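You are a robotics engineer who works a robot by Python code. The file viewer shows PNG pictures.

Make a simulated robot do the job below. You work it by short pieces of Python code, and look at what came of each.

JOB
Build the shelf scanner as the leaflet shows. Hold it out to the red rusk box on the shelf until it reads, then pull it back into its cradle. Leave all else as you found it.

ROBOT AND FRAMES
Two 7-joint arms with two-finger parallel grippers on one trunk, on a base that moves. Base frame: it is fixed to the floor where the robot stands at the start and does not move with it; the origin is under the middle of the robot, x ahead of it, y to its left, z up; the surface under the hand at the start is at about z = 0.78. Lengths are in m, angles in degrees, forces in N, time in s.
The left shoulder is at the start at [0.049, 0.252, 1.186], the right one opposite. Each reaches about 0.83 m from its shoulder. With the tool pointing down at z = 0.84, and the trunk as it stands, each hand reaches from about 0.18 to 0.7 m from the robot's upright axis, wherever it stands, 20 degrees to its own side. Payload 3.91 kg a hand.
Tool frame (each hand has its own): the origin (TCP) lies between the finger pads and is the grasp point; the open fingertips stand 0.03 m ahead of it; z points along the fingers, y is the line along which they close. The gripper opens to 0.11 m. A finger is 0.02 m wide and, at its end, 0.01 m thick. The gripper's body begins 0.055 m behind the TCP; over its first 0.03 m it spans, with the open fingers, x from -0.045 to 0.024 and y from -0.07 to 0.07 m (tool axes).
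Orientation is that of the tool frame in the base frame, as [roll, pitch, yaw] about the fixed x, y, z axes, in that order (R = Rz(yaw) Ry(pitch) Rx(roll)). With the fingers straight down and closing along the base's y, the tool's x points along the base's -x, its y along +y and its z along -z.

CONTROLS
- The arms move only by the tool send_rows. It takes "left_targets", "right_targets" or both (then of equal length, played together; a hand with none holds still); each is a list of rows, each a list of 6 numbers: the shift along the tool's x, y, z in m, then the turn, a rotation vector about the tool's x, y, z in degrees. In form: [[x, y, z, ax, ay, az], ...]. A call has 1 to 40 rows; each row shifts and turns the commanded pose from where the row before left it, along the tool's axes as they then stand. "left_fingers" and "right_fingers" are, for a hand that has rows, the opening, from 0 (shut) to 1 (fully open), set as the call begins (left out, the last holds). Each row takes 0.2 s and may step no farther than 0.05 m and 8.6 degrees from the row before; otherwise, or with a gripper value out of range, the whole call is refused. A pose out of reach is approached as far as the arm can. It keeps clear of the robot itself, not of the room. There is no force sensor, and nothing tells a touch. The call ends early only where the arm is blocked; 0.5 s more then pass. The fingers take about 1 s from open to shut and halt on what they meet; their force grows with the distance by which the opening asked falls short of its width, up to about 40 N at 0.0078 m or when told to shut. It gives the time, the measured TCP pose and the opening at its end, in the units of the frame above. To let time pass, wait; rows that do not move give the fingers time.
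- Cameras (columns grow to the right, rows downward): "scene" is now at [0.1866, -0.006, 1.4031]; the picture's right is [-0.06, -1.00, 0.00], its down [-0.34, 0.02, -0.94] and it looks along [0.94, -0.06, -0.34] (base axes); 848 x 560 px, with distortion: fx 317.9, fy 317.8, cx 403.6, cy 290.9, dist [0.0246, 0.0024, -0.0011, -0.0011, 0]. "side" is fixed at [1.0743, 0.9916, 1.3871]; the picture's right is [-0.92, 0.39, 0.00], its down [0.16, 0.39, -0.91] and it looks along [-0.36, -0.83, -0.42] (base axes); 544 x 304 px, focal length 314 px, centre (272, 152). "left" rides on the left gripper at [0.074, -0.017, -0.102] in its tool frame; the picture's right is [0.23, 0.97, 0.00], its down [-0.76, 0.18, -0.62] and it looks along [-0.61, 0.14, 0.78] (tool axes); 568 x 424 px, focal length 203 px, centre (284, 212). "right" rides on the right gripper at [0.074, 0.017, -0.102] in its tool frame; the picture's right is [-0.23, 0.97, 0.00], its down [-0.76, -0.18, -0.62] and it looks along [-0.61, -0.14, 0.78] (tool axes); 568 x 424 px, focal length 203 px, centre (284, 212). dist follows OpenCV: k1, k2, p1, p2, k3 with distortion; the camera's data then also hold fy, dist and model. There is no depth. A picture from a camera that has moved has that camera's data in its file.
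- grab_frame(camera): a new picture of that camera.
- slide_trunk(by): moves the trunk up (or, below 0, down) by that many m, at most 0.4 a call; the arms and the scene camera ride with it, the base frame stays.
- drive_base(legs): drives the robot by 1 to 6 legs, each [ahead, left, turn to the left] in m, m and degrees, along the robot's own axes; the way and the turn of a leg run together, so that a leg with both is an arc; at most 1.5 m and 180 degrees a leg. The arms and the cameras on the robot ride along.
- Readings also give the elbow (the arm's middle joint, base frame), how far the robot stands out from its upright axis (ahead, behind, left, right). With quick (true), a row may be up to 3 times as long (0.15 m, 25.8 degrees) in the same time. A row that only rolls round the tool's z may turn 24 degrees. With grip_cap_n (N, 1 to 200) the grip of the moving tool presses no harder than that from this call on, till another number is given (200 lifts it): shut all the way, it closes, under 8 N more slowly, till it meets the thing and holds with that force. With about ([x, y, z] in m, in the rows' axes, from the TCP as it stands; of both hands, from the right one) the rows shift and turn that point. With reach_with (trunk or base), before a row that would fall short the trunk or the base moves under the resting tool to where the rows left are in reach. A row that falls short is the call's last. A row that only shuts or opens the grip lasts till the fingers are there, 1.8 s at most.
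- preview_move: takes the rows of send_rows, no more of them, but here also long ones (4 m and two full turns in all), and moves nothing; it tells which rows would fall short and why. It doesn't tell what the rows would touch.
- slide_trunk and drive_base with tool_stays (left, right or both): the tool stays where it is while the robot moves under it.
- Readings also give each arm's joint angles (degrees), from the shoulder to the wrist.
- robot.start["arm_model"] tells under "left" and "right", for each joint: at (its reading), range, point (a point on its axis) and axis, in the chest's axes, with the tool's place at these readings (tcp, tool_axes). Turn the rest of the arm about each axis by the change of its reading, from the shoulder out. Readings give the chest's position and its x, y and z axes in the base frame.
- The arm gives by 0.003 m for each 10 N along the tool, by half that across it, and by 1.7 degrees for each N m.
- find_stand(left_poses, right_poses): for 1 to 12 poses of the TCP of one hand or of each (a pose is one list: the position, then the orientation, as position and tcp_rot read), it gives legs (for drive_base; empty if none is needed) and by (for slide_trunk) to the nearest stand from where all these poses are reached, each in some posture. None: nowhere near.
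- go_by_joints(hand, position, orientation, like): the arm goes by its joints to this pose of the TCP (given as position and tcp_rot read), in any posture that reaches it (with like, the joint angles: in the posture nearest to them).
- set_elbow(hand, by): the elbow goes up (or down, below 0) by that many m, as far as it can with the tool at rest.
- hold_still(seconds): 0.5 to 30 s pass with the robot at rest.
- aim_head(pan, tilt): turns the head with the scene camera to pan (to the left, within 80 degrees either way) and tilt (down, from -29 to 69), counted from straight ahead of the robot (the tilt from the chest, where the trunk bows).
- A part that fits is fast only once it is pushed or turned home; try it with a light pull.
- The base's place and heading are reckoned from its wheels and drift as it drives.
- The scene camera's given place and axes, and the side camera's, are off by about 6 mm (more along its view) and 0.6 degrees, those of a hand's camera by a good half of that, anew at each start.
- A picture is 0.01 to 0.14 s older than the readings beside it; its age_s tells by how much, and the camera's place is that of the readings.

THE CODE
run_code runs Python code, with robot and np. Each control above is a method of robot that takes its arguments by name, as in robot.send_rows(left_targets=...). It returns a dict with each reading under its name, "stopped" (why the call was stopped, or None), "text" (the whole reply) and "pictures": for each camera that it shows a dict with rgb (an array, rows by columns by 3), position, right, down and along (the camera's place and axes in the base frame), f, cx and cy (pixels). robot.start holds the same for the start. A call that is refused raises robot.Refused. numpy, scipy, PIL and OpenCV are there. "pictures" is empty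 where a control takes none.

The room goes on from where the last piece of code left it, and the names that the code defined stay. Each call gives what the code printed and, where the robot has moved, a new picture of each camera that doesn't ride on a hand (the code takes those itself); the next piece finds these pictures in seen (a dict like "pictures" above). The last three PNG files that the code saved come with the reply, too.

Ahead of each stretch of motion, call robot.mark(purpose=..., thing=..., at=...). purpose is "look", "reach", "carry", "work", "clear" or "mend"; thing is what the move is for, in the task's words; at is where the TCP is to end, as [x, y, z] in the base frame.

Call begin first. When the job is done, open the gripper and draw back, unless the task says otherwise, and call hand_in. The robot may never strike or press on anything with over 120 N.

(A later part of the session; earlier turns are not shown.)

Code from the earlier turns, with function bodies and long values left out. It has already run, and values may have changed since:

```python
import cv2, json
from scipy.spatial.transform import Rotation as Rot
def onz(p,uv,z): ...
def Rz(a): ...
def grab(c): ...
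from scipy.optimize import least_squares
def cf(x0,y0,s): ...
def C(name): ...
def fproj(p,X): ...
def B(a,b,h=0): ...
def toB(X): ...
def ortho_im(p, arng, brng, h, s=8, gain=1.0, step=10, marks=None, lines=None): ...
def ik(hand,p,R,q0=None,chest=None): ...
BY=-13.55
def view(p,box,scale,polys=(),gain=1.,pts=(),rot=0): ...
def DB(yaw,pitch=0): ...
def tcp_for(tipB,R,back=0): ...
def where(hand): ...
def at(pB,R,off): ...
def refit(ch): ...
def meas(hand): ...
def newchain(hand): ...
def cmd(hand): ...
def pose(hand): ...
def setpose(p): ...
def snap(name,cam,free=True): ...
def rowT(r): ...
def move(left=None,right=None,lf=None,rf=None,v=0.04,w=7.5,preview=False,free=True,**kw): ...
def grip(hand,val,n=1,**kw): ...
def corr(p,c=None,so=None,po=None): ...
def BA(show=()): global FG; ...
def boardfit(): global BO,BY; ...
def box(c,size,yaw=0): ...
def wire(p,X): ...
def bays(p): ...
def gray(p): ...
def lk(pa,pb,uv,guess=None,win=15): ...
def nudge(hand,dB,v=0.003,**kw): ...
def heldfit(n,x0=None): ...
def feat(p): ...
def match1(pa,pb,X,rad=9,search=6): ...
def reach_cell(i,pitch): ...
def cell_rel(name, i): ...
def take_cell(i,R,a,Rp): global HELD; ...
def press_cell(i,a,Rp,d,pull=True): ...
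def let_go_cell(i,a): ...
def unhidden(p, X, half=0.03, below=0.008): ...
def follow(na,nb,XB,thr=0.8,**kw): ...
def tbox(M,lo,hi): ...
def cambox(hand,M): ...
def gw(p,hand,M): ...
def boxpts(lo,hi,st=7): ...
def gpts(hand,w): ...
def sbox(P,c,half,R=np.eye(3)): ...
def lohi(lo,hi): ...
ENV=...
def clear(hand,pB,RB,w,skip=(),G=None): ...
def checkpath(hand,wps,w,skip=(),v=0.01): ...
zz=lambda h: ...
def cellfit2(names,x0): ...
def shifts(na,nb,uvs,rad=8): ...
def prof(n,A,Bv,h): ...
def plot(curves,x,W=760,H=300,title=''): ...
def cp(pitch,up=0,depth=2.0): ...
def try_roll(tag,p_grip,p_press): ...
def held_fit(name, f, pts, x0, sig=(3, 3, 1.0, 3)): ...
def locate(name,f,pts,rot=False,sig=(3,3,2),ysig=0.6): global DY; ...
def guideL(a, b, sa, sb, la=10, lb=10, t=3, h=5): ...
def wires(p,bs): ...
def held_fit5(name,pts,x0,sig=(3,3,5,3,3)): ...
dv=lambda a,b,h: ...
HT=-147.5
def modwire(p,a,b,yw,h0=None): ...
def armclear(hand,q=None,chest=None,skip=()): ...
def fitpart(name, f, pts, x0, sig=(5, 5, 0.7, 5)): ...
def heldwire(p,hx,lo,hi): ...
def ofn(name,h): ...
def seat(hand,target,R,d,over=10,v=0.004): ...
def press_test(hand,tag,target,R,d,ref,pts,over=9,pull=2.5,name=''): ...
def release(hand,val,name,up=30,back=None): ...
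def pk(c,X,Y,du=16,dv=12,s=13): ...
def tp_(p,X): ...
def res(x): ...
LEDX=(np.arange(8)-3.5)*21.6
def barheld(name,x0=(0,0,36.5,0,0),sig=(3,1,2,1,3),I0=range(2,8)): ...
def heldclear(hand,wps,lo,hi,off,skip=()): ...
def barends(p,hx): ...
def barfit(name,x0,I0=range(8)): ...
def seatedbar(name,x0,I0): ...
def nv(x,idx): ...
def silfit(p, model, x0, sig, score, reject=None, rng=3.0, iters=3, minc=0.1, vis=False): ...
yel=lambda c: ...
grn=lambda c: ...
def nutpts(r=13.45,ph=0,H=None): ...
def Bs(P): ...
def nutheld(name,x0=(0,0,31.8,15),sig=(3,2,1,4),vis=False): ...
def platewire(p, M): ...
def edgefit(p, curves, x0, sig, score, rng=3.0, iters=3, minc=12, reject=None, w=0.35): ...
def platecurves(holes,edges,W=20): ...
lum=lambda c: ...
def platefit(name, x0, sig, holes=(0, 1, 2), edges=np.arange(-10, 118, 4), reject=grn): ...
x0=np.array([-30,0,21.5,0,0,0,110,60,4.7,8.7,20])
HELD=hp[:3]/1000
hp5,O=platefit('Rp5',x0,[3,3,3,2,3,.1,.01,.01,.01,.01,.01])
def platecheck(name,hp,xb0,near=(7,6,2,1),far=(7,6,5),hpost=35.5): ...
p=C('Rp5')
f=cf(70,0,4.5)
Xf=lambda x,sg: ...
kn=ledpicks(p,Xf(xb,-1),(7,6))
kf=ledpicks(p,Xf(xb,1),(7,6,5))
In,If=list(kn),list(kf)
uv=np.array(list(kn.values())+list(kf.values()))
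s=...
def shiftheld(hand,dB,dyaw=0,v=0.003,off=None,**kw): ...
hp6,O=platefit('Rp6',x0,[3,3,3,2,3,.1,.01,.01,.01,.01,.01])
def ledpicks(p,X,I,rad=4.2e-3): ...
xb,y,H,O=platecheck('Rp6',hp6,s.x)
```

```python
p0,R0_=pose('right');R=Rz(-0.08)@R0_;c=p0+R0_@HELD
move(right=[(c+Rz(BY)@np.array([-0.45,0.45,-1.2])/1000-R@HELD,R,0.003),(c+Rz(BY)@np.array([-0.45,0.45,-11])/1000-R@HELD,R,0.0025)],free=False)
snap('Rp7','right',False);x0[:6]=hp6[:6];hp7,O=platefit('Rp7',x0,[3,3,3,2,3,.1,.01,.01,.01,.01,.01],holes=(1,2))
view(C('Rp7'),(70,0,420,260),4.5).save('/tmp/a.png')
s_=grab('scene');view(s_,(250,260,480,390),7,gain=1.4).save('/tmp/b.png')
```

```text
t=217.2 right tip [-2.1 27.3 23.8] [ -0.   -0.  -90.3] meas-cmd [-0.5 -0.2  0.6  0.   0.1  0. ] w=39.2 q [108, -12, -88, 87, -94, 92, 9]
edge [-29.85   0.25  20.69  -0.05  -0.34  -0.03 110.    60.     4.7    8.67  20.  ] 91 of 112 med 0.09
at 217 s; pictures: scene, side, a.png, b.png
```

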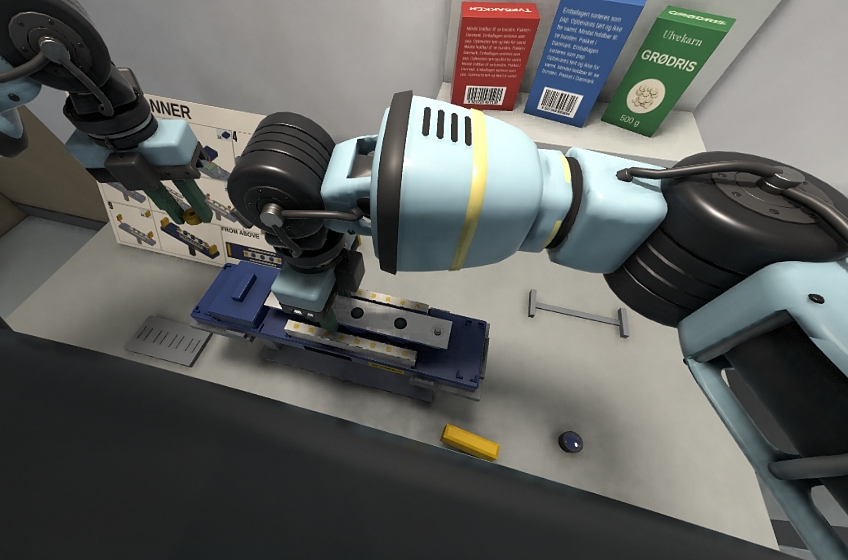

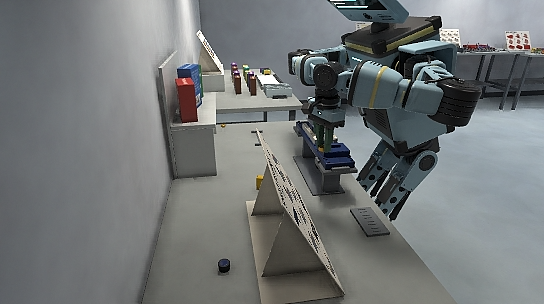

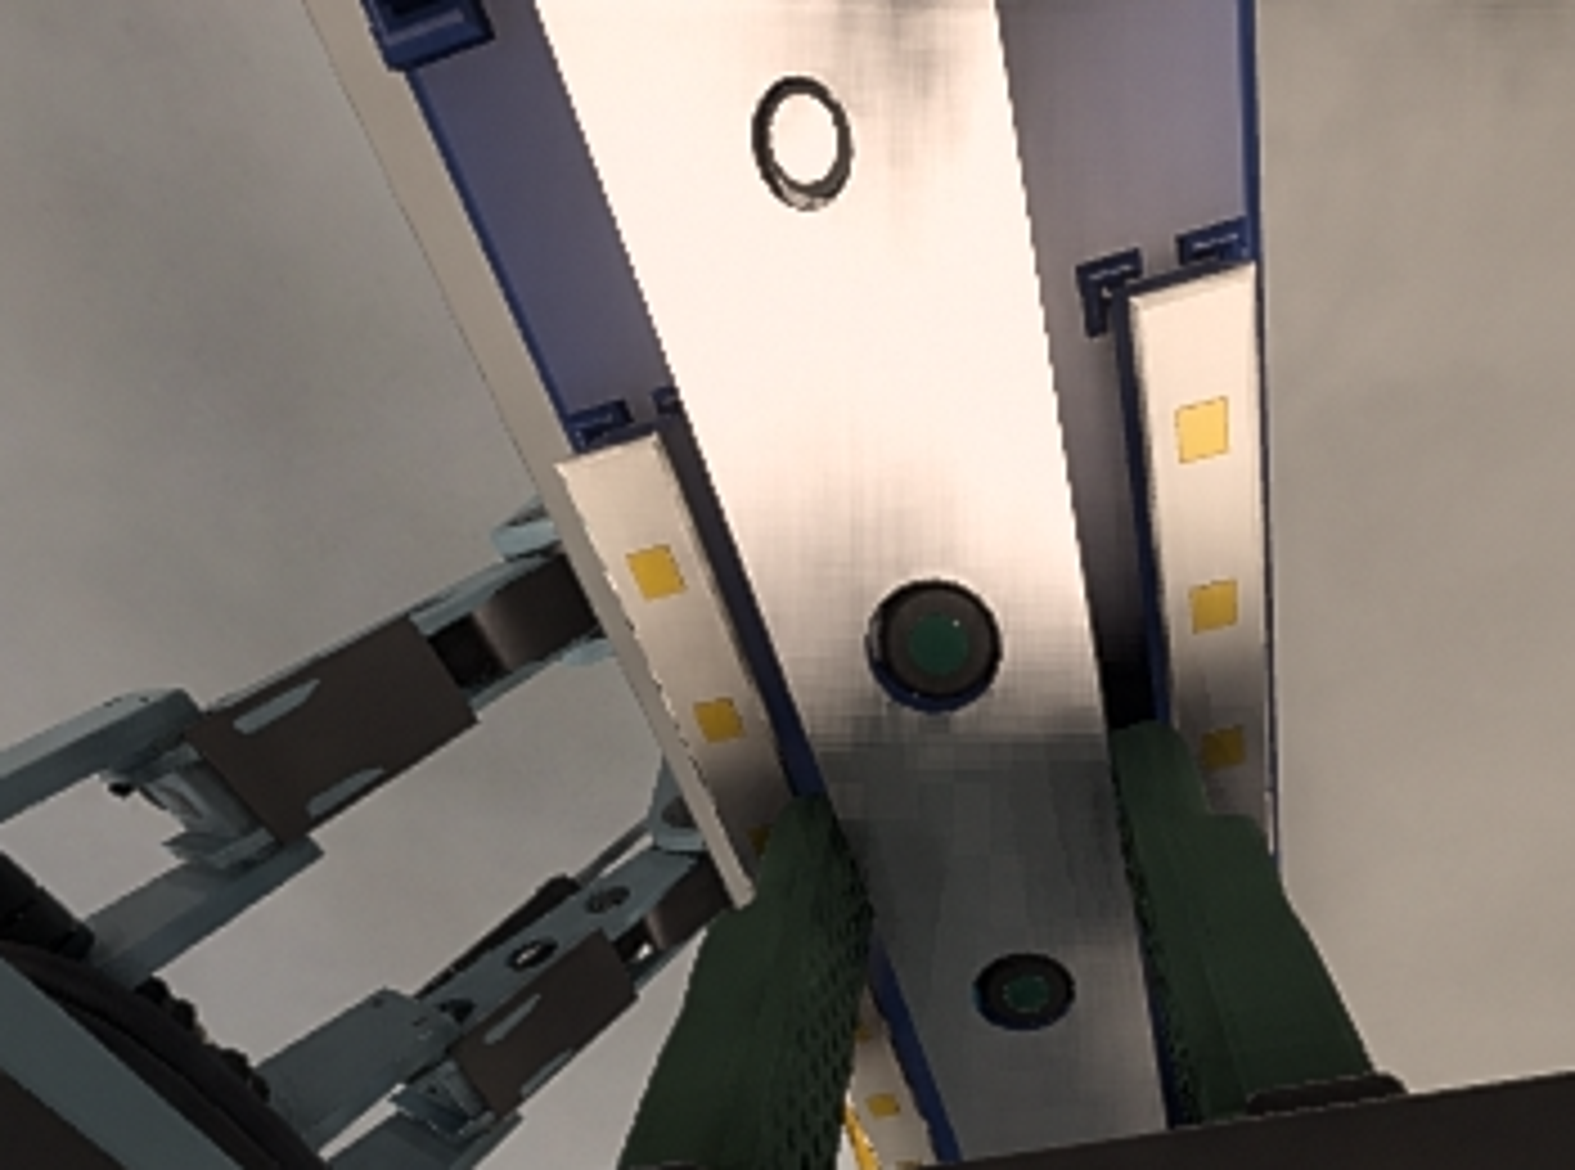

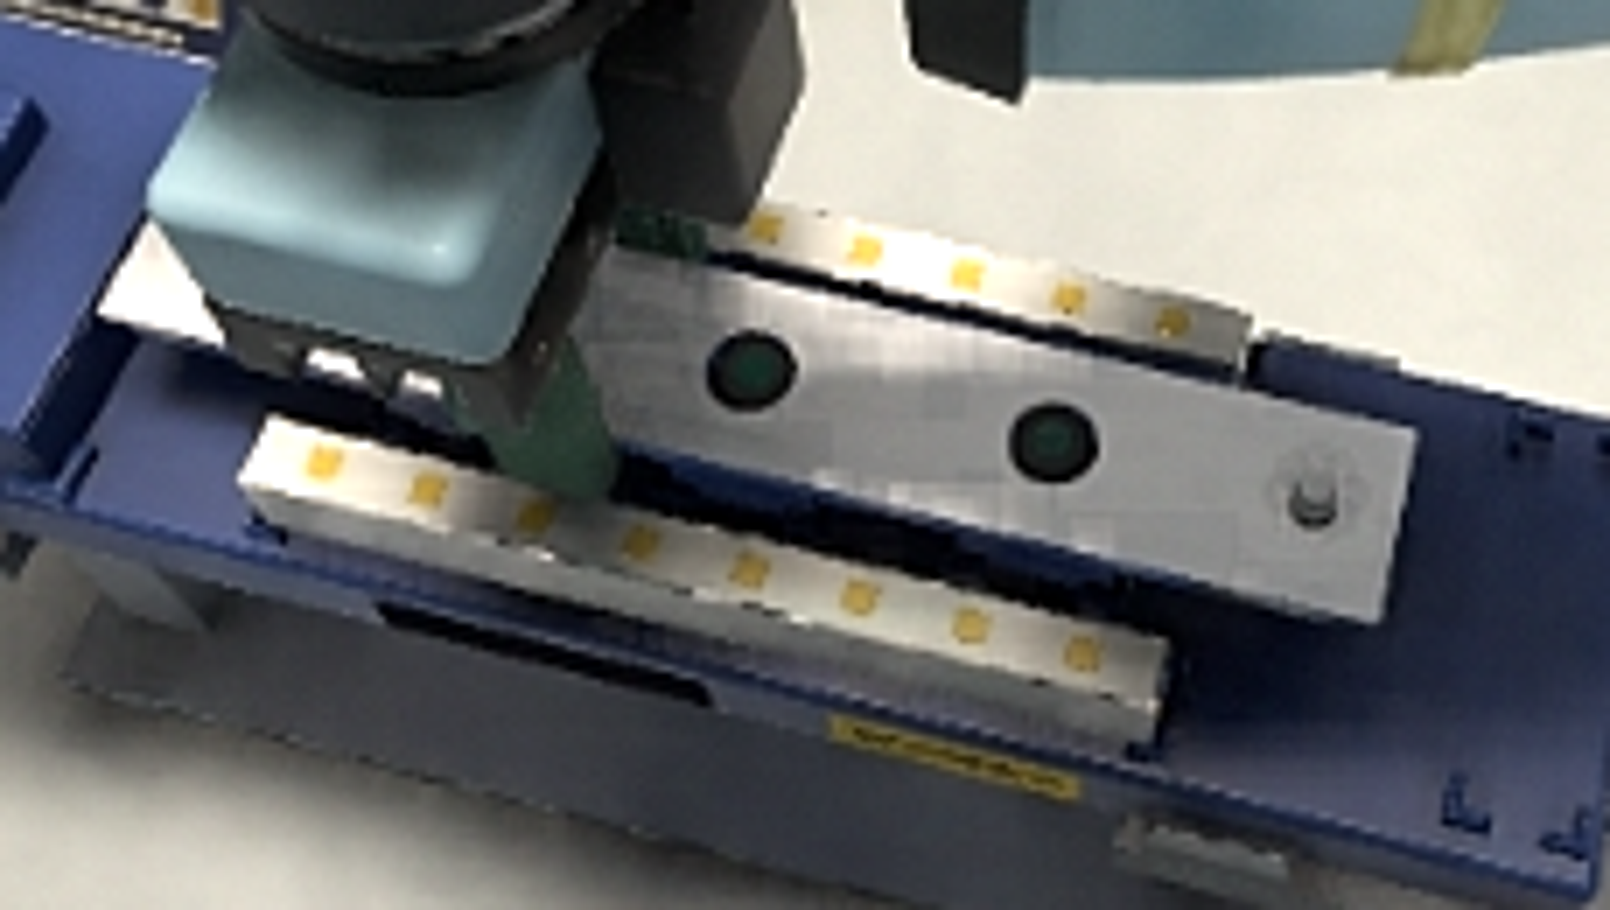

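```python
grip('right',0.41)
snap('Rp8','right',False);x0[:6]=hp7[:6]+[0,0,10,0,0,0];hp8,O=platefit('Rp8',x0,[3,3,4,2,3,.1,.01,.01,.01,.01,.01],holes=(1,2))
p=C('Rp8');tp,tR=p['tcp'];Rm=Rot.from_euler('xyz',hp8[5:2:-1],degrees=True).as_matrix()
print(np.round([toB(tp+tR@(Rm@[u,0,0]+hp8[:3])/1000) for u in(110,0,-110)],1))
view(C('Rp8'),(70,0,420,260),4.5,pts=O).save('/tmp/a.png')
s_=grab('scene');view(s_,(250,260,480,390),7,gain=1.4).save('/tmp/b.png')
```

```text
t=217.8 right grip w=45.2 meas-cmd [-0.5 -0.6  0.5  0.   0.2  0. ] None
edge [-30.09   0.42  28.07  -0.13  -0.54  -0.04 110.    60.     4.7    8.68  20.  ] 106 of 112 med 0.13
[[  -2.1  106.7   24.3]
 [  -2.3   -3.3   25.3]
 [  -2.6 -113.3   26.2]]
at 218 s; pictures: scene, side, a.png, b.png
```

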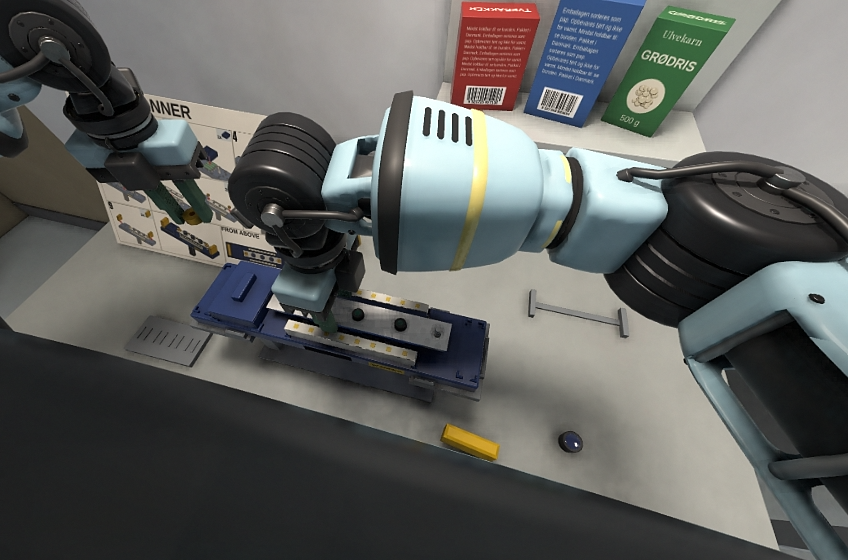

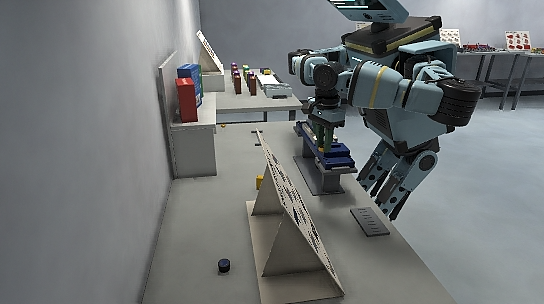

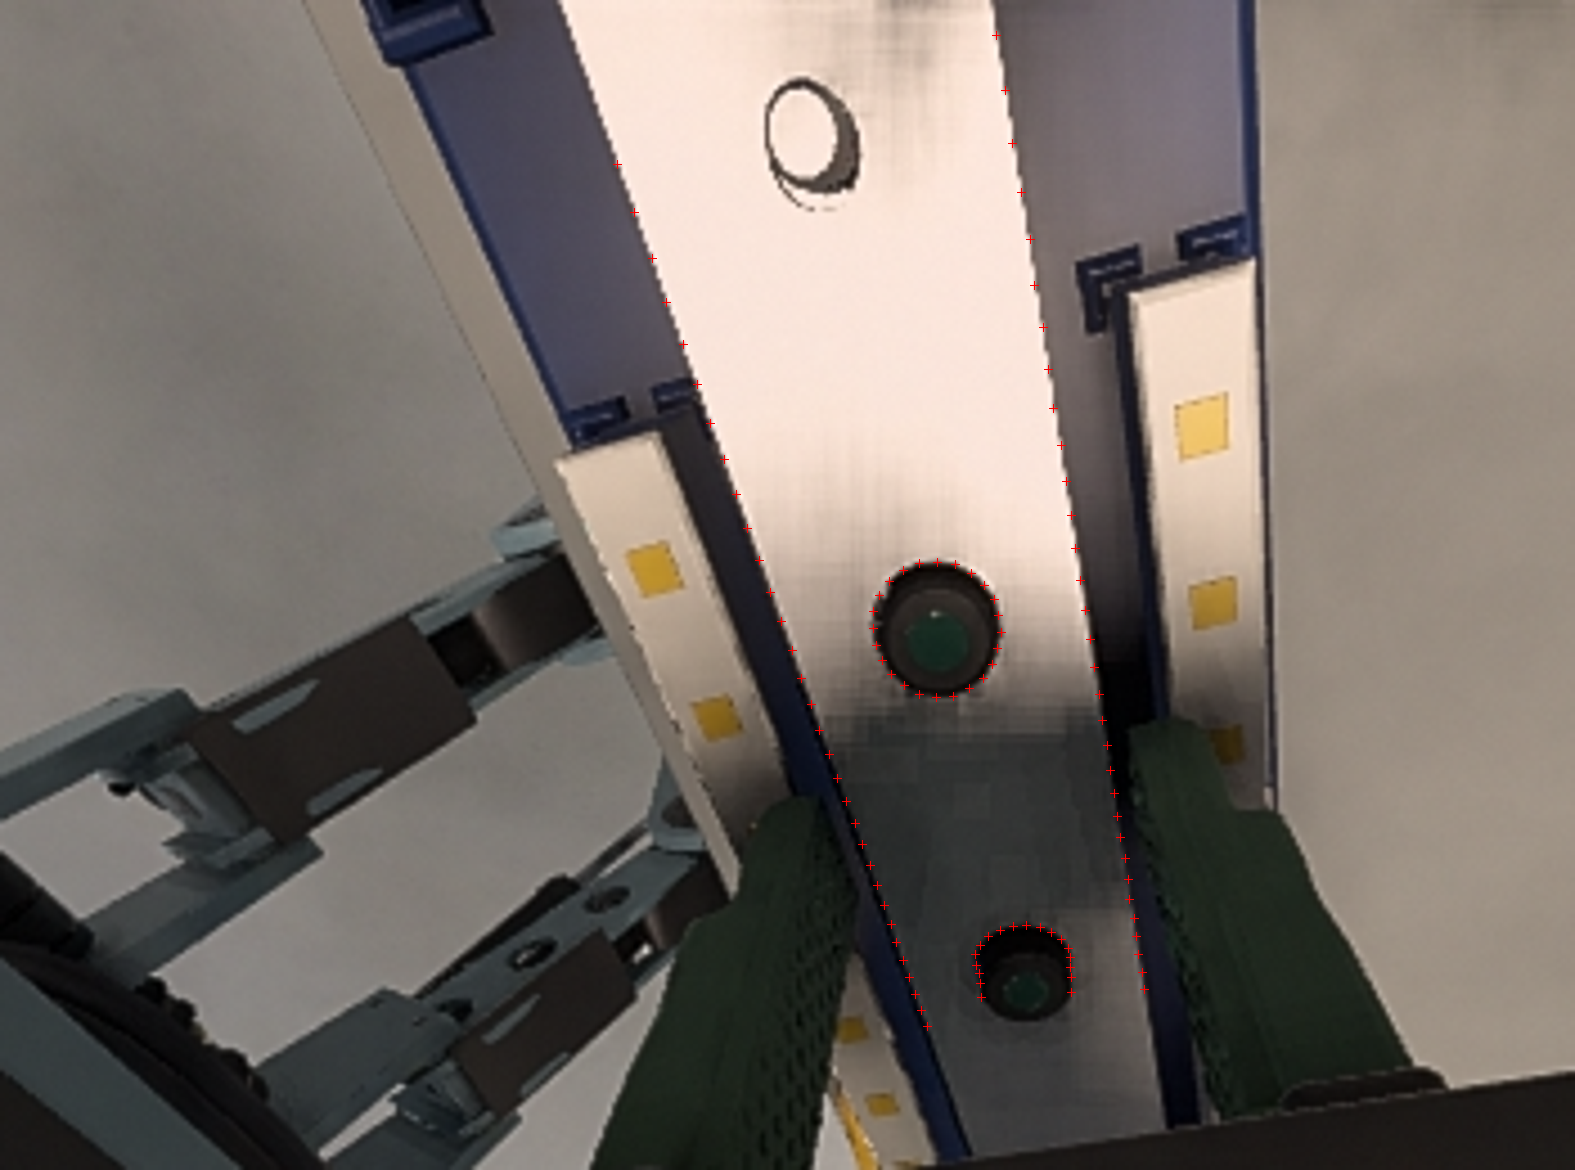

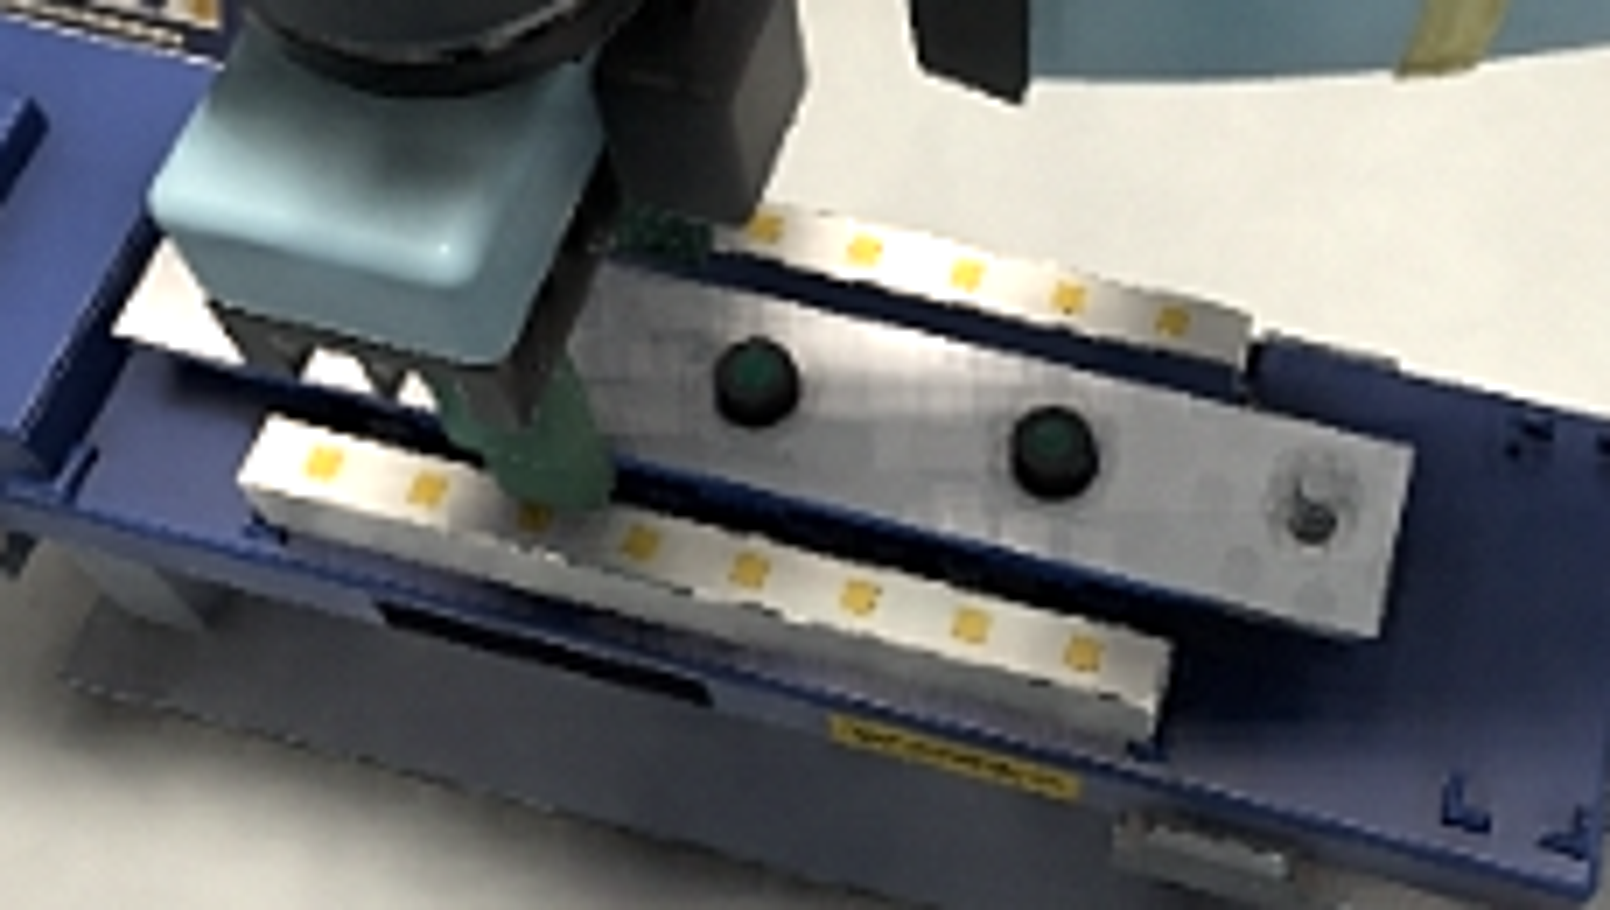

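```python
p0,R=pose('right')
robot.mark(purpose='work',thing='plate',at=p0.tolist())
nudge('right',(0,0,7),0.007)
move(right=[(p0+[0,0,0.0065],R,0.0003),(p0+[0,0,0.002],R,0.004),(p0+[0,0,-0.0115],R,0.004)],rf=0.06,free=False)
snap('Rp9','right',False);x0[:6]=hp8[:6]+[0,0,1,0,0,0];hp9,O=platefit('Rp9',x0,[3,3,4,2,3,.1,.01,.01,.01,.01,.01],holes=(1,))
xb9=platecheck('Rp9',hp9,xb,near=(7,6,5),far=(7,6,5))[0]
xb8=platecheck('Rp8',hp8,xb,near=(7,6,1),far=(7,6))[0]
view(C('Rp9'),(70,0,420,260),4.5,pts=O).save('/tmp/a.png')
s_=grab('scene');view(s_,(250,260,480,390),7,gain=1.4).save('/tmp/b.png')
```

```text
t=218.5 right tip [-2.2 27.2 31. ] [ -0.    0.  -90.2] meas-cmd [-1.1 -0.8  1.4  0.1  0.   0.1] w=45.2 q [108, -12, -88, 88, -93, 93, 10]
t=221.0 right tip [-2.1 27.3 12.3] [ -0.   -0.  -90.3] meas-cmd [-0.8 -0.6 12.4  0.2 -0.1 -0. ] w=6.2 q [108, -13, -88, 87, -94, 92, 9]
edge [-30.13   0.46  27.68  -0.22  -1.51  -0.04 110.    60.     4.7    8.67  20.  ] 69 of 88 med 0.14
board [-1.7  -3.74 -0.15 -0.22 36.21] [7, 6, 5] [7, 6, 5] [-0.2 -0.   0.  -0.   0.2 -0.1 -0.1  0.   0.1  0.1  0.   0. ]
edge [ -1.49 107.08   3.06] 24 of 24 med 0.09
post by LEDs [ -1.27 106.26  35.35] far post [  -2.13 -113.74   35.35] seen [ -1.49 107.08   3.06]
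holes [[-2.38, 106.56, 23.35], [-2.46, -3.41, 25.94], [-2.55, -113.38, 28.54]] yaw -0.04
board [-1.48 -3.52  0.66 -0.28 36.15] [7, 6, 1] [7, 6] [-0.2 -0.1 -0.  -0.1  0.8 -0.1  0.   0.1  0.   0.1]
edge [ -1.24 107.22   3.04] 24 of 24 med 0.08
post by LEDs [ -0.95 106.48  36.16] far post [  -2.02 -113.51   36.16] seen [ -1.24 107.22   3.04]
holes [[-2.11, 106.65, 24.31], [-2.34, -3.34, 25.25], [-2.58, -113.34, 26.2]] yaw -0.12
at 221 s; pictures: scene, side, a.png, b.png
```

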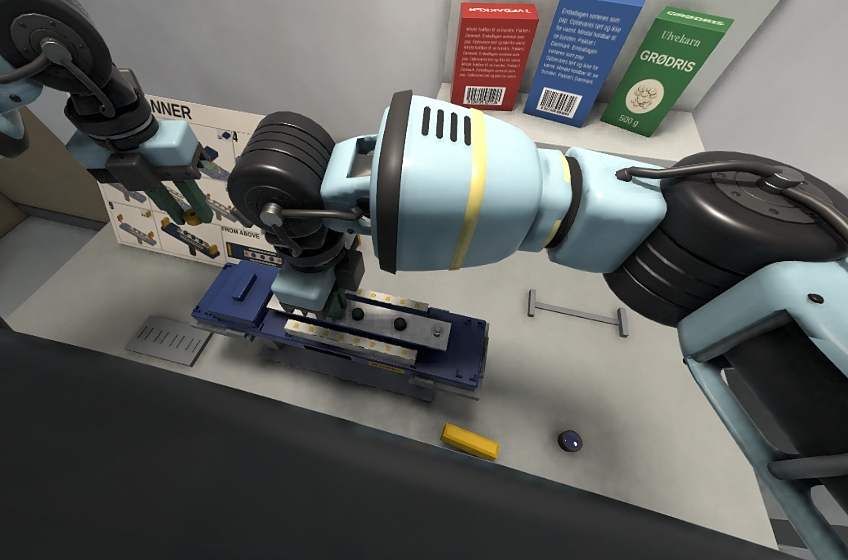

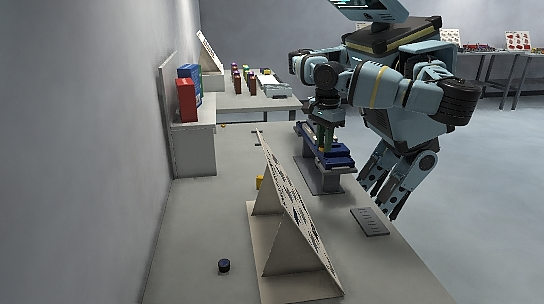

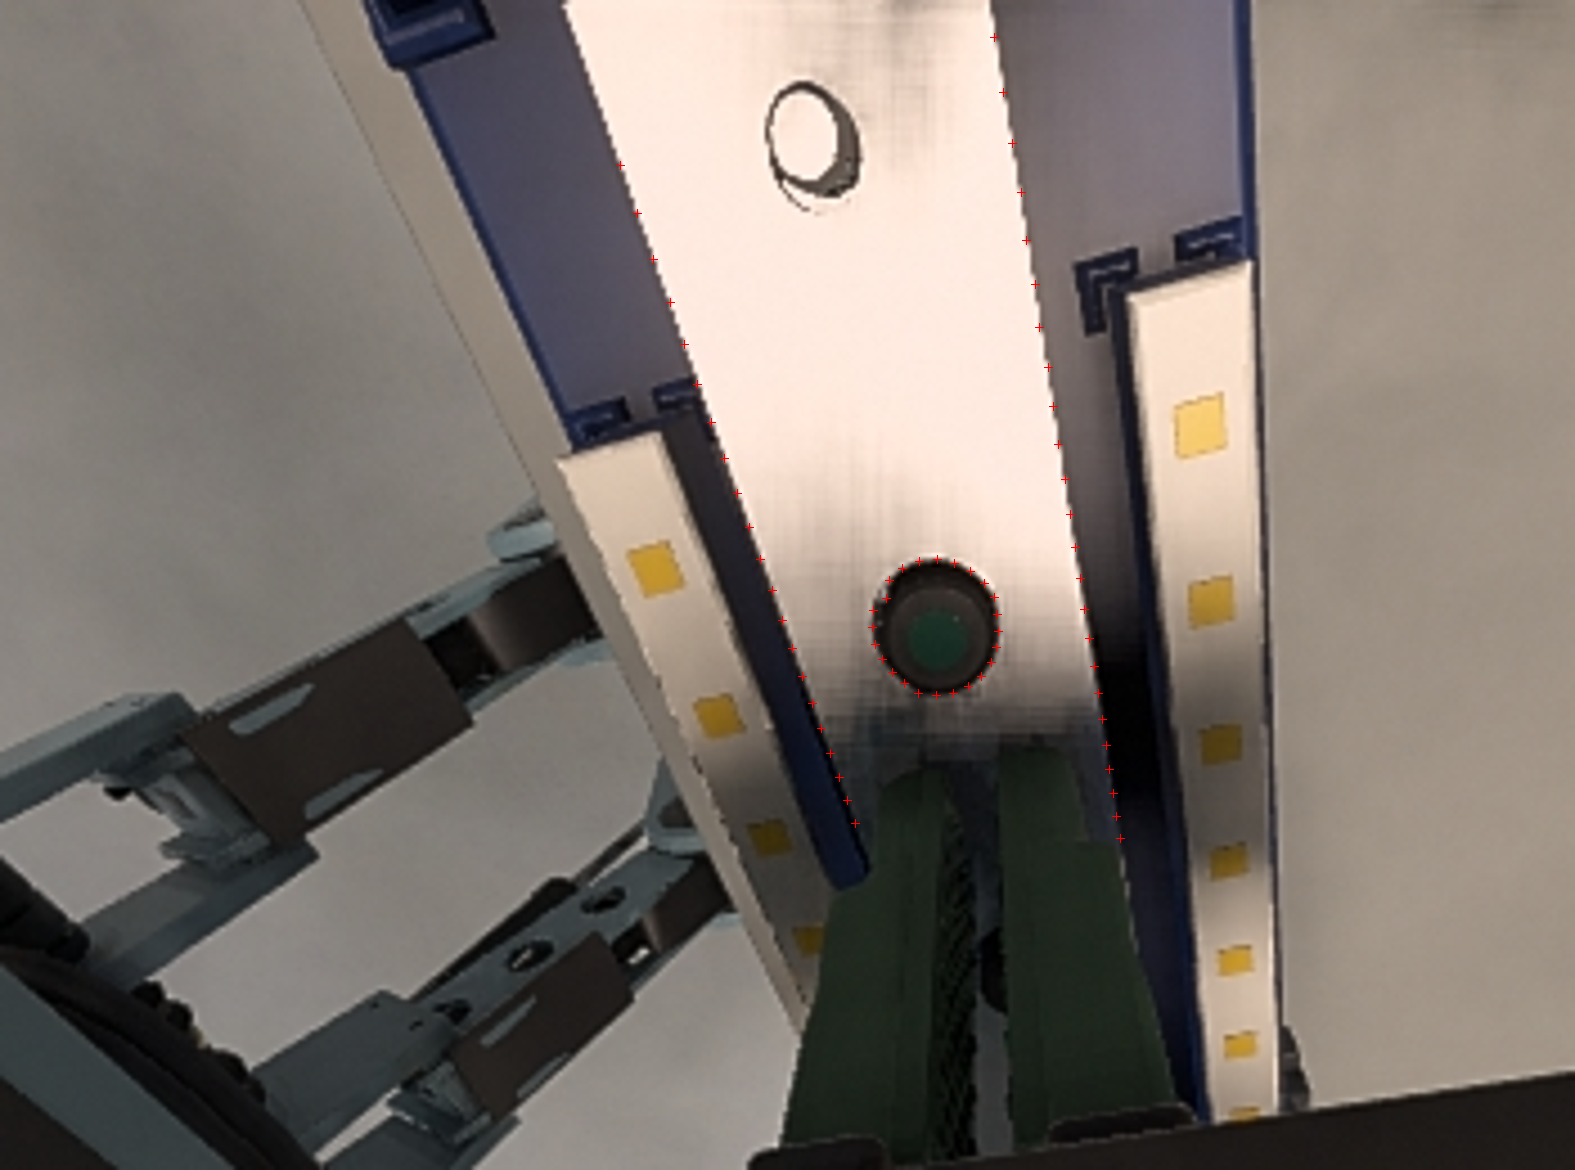

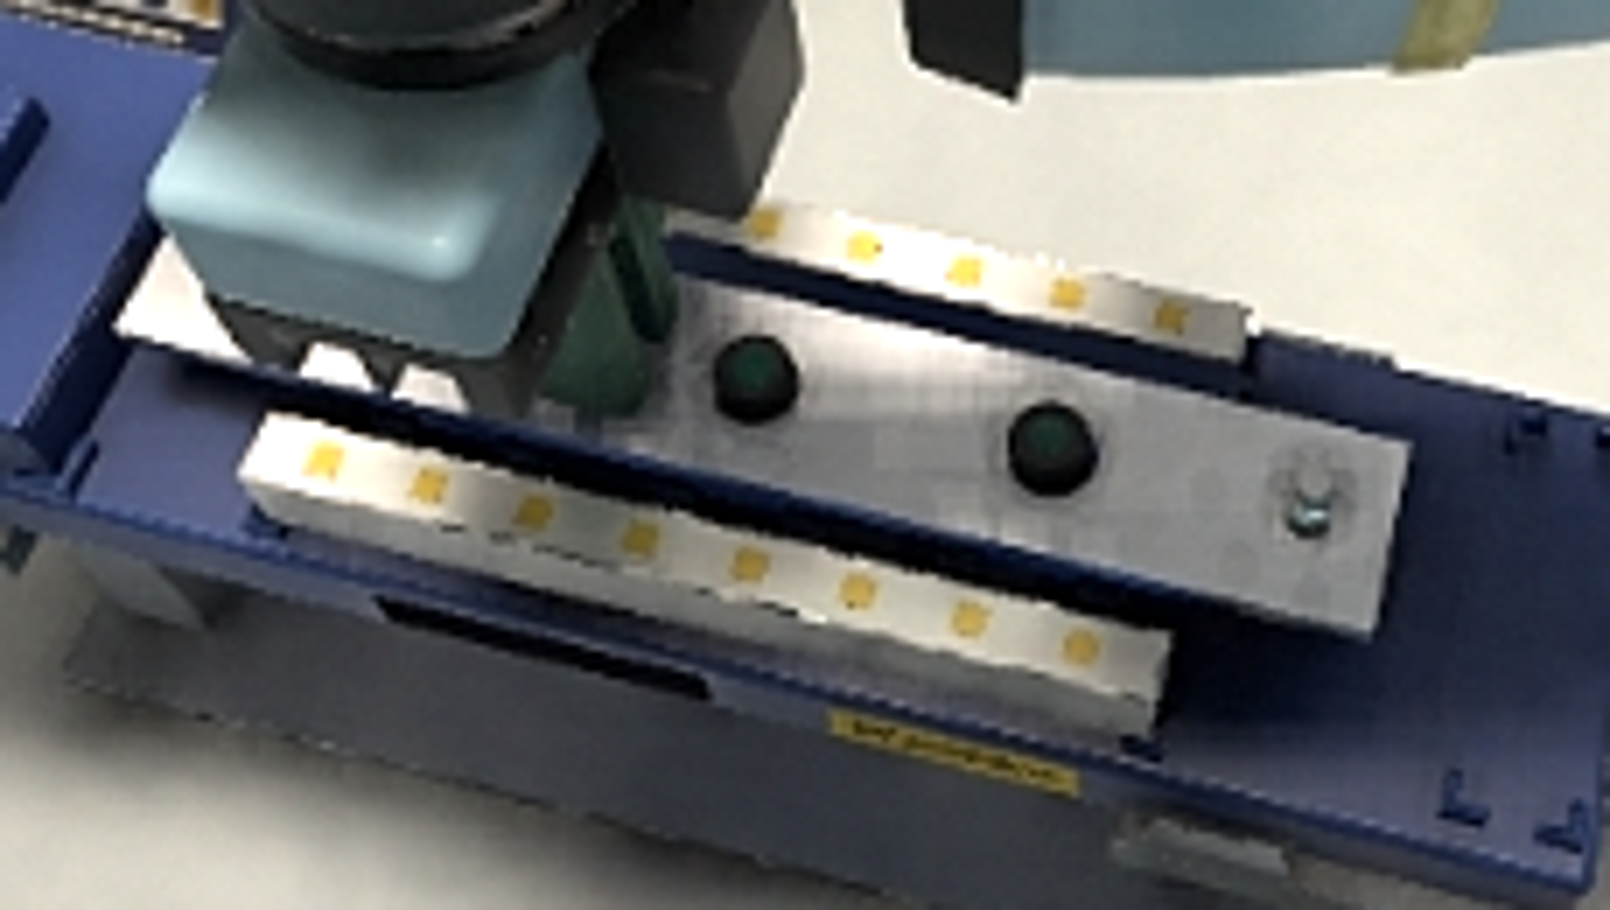

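```python
ENV['plate']=lohi((-21,-128,20),(20,125,25));ENV['stand']=lohi((158,-460,HT),(222,-280,-135))
for k in('m0','m60','m-60'): pass
p0=where('right')[0];R=pose('right')[1];R2=DB(-10)
wR=[(tcp_for((p0[0],p0[1],55),R),R,0.022),(tcp_for((40,-80,80),DB(-75)),DB(-75)),(tcp_for((160,-330,50),DB(-40)),DB(-40)),(tcp_for((270,-530,0),R2),R2)]
checkpath('right',wR,7,skip=('plate',));move(right=wR,preview=True,v=0.045)
Rn=DB(270)
hn=nutheld('Lu3',(0.5,0,31.3,15));HELDL=hn[:3]/1000
wL=[(at((35,185,78),DB(240),HELDL),DB(240)),(at((2,112,62),Rn,HELDL),Rn),(at((-0.5,108.3,43),Rn,HELDL),Rn,0.012)]
checkpath('left',wL,26);move(left=wL,preview=True,w=8.4)
for yw in(270,180,90,0,-55):
    q,e=ik('left',at((-0.5,108.3,24.5),DB(yw),HELDL),DB(yw),[104,55,-86,130,-96,92,yw-108]);print(yw,np.round(q),round(e,2))
Rq=DB(-10);ps=[list(tcp_for((364,-570.4,HT+h),Rq))+list(Rot.from_matrix(Rq).as_euler('xyz',degrees=True)) for h in(3,60)]
print(robot.find_stand(right_poses=ps))
```

```text
least room 3.5 m0 tip row 0 of 18 [3, 21, 32, 38, 45, 50, 66, 68, 86, 99, 99, 99, 99, 99, 99, 99, 89, 72]
18 rows: every row is in reach
sil [ 0.27 -0.02 32.89 16.28] 39 rms 0.22
least room 10.5 postL tip row 11 of 12 [55, 52, 51, 52, 48, 45, 41, 37, 32, 26, 19, 10]
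11 rows: every row is in reach
270 [ 85.  58. -62. 136. -96. 104. 164.] 0.0
180 [ 86.  58. -62. 136. -96. 103.  74.] 0.0
90 [ 86.  58. -63. 136. -96. 103. -16.] 0.0
0 [  87.   58.  -64.  136.  -96.  102. -106.] 0.0
-55 [  88.   58.  -65.  136.  -95.  102. -161.] 0.0
{'stopped': None, 'text': 'legs: [[0.15, -0.075, 0.0]]\nby: -0.1', 'legs': [[0.15, -0.075, 0.0]], 'by': -0.1, 'pictures': {}}
at 221 s; pictures: scene, side
```

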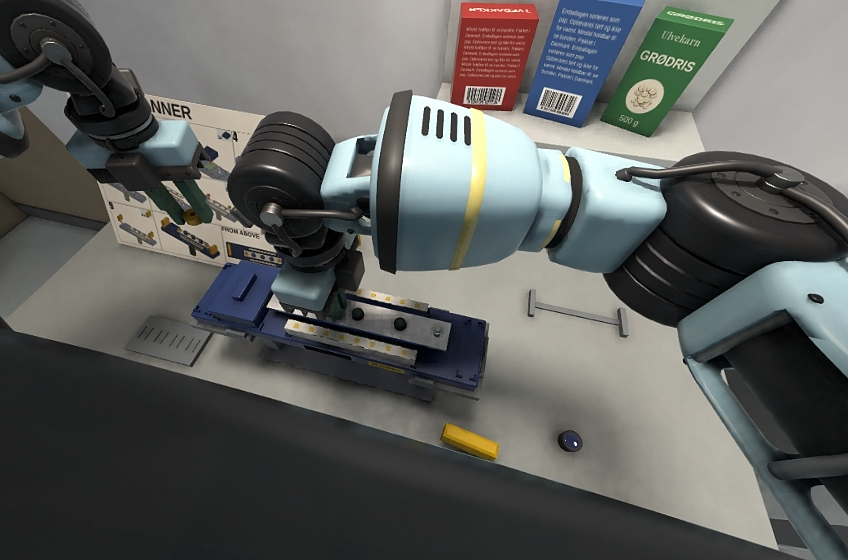

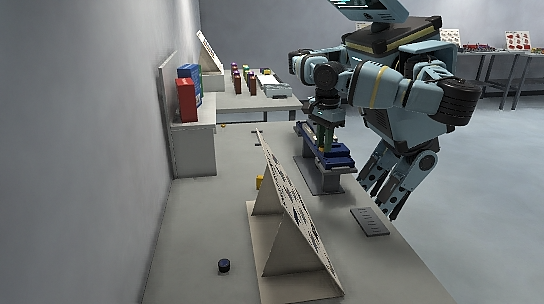

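```python
robot.mark(purpose='reach',thing='second nut',at=wR[-1][0].tolist())
move(right=wR,v=0.045)
snap('Rn0','right');snap('S22','scene')
Rn=DB(262)
wL=[(at((35,185,78),DB(235),HELDL),DB(235)),(at((2,112,62),Rn,HELDL),Rn),(at((-0.5,108.3,43),Rn,HELDL),Rn,0.012)]
robot.mark(purpose='carry',thing='nut',at=at((-0.5,108.3,24.5),Rn,HELDL).tolist())
move(left=wL,w=8.4)
snap('Lu4','left');hn4=nutheld('Lu4',hn,(1,.5,1,2))
view(C('Lu4'),(150,60,420,260),6,gain=1.4).save('/tmp/a.png')
view(C('S22'),(180,250,500,400),5,gain=1.3).save('/tmp/b.png')
```

```text
t=225.2 right tip [ 269.8 -530.1   -0.1] [  0.   0. -10.] meas-cmd [-2.3 -0.7 -0.7  0.   0.1 -0.1] w=6.2 q [105, 42, -84, 58, -95, 89, -155]
t=227.8 left tip [ -0.5 108.   46.9] [  0.  -0. -98.] meas-cmd [-0.4  0.9  0.3  0.  -0.  -0.2] w=26.0 q [103, 60, -77, 136, -90, 97, 158]
sil [-2.96  0.54 38.45 14.71] 37 rms 0.29
at 228 s; pictures: scene, side, a.png, b.png
```

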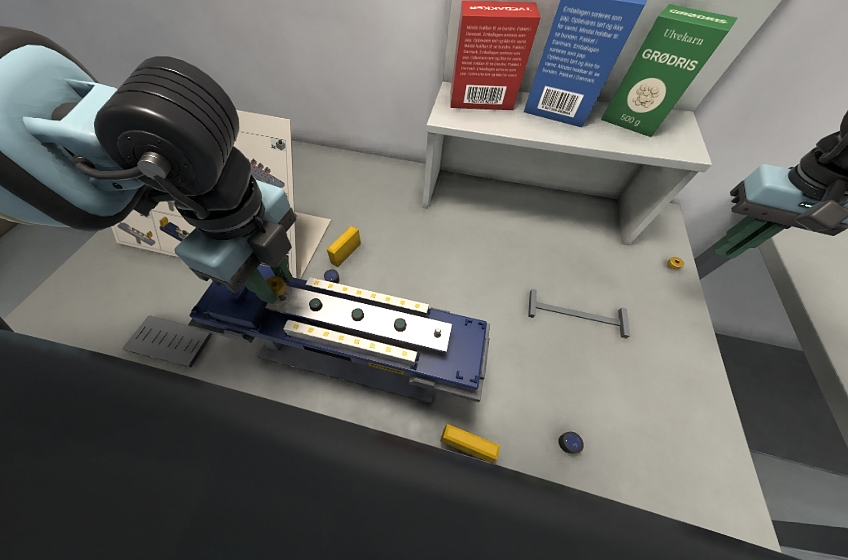

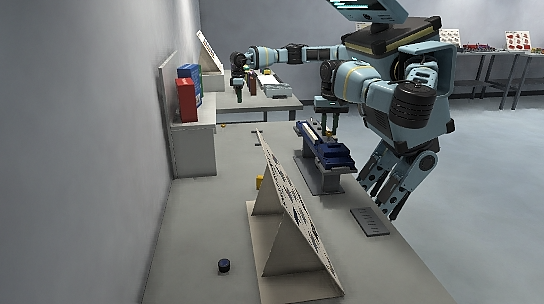

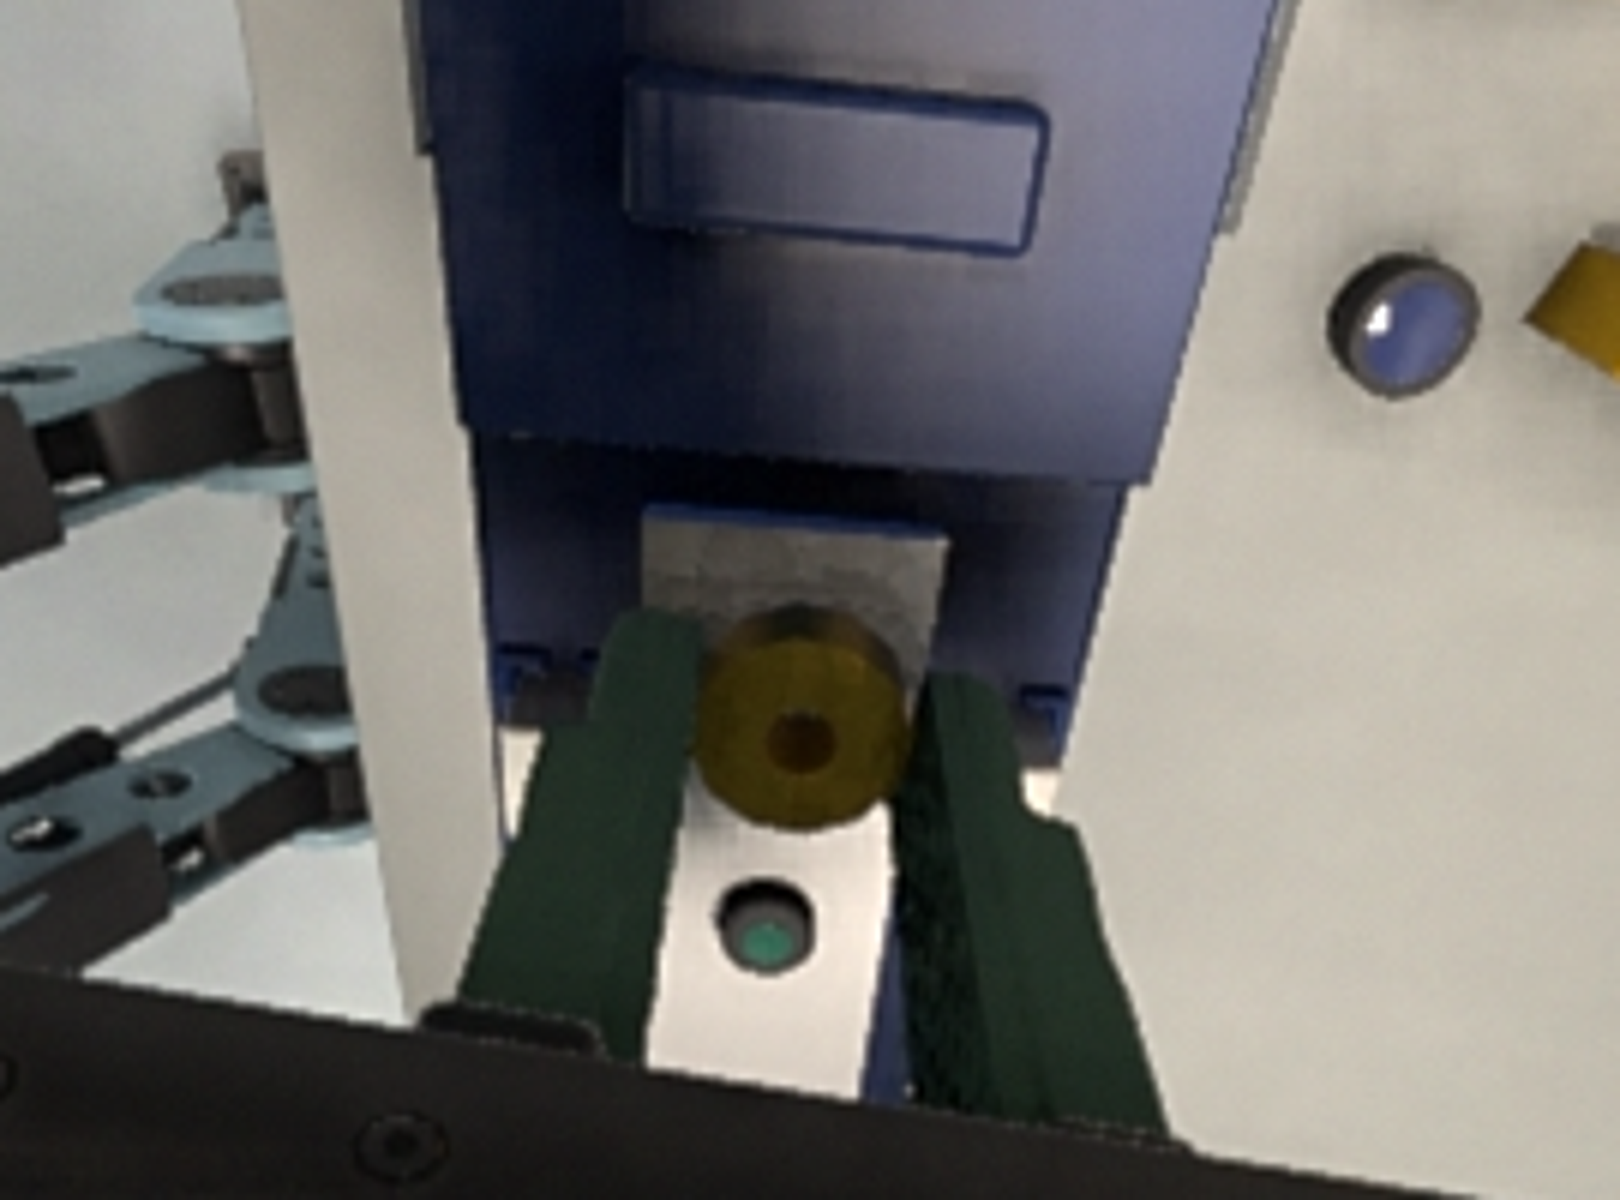

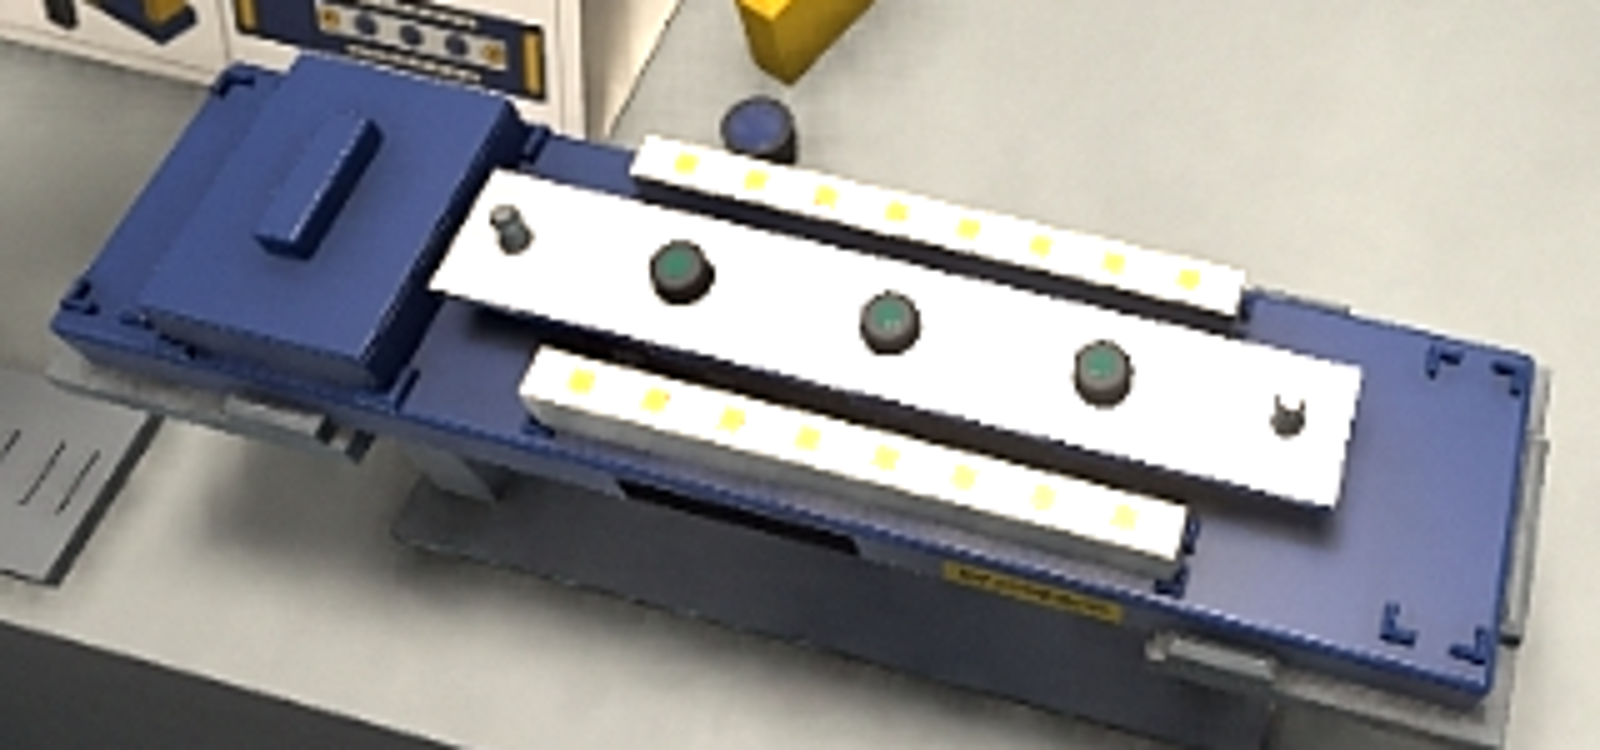

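```python
p=C('Lu4');f=cf(150,60,6)
def plateloc(name,x0,segs,holes=(),sig=(3,3,1.0,0.5),sgn=1,reject=lambda c:grn(c)|(yel(c)>0.45),rng=3):
    # x: plate centre a,b, top h, yaw (board axes); segs: list of (start,end,outward) in plate axes (a,b)
    p=C(name);A=[];Tn=[];Nn=[]
    for s0,s1,n in segs:
        s0,s1,n=[np.array([*v,0.]) for v in(s0,s1,n)];L=np.linalg.norm(s1-s0)
        for t in np.arange(0,L+.01,2): c=s0+(s1-s0)*t/L;A.append(c);Tn.append(c+(s1-s0)/L*.2);Nn.append(c+n*.5)
    for b0,r,a0,a1 in holes:
        for a in np.radians(np.arange(a0,a1,12)):
            c,s_=np.cos(a),np.sin(a);A.append((r*c,b0+r*s_,0));Tn.append((r*c-.2*s_,b0+r*s_+.2*c,0));Nn.append(((r-.5)*c,b0+(r-.5)*s_,0))
    PP=[np.array(v,float) for v in(A,Tn,Nn)]
    return edgefit(p,lambda x:[Bs(P@Rz(x[3]).T+x[:3]) for P in PP],x0,sig,lum,reject=reject,rng=rng)
xq,O=plateloc('Lu4',(-1,-2,24.5,0),[((-18,126),(18,126),(0,1)),((20,124),(20,104),(1,0)),((-20,124),(-20,112),(-1,0)),((20,76),(20,36),(1,0))],[(60,8.67,0,180)])
hole=xq[:3]+Rz(xq[3])@[0,110,0];print('hole',hole)
print('barrel',toB(onz(p,f(768,942),B(0,0,xq[2]+6)[2])), 'corners',toB(onz(p,f(642,515),B(0,0,xq[2])[2])),toB(onz(p,f(950,538),B(0,0,xq[2])[2])))
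HELDL=np.array([0.55,-0.1,32.2])/1000;tp,tR=p['tcp'];print('nut',toB(tp+tR@HELDL))
view(p,(230,130,330,245),9,gain=1.6,pts=O).save('/tmp/a.png')
for n in('Rp7','Rp8'): print(n,toB(onz(C(n),cf(70,0,4.5)(938,643 if n=='Rp7' else 640),B(0,0,30.5)[2])))
```

```text
edge [-2.36 -1.28 26.9   0.11] 57 of 73 med 0.13
hole [ -2.5744 108.718   26.8968]
barrel [-1.6915 59.3205 32.8968] corners [-22.5001 124.6126  26.8968] [ 17.4599 125.0253  26.8968]
nut [ -0.6596 108.8248  43.7653]
Rp7 [-1.781  57.3045 30.5   ]
Rp8 [-1.6777 57.3356 30.5   ]
at 228 s; pictures: a.png
```

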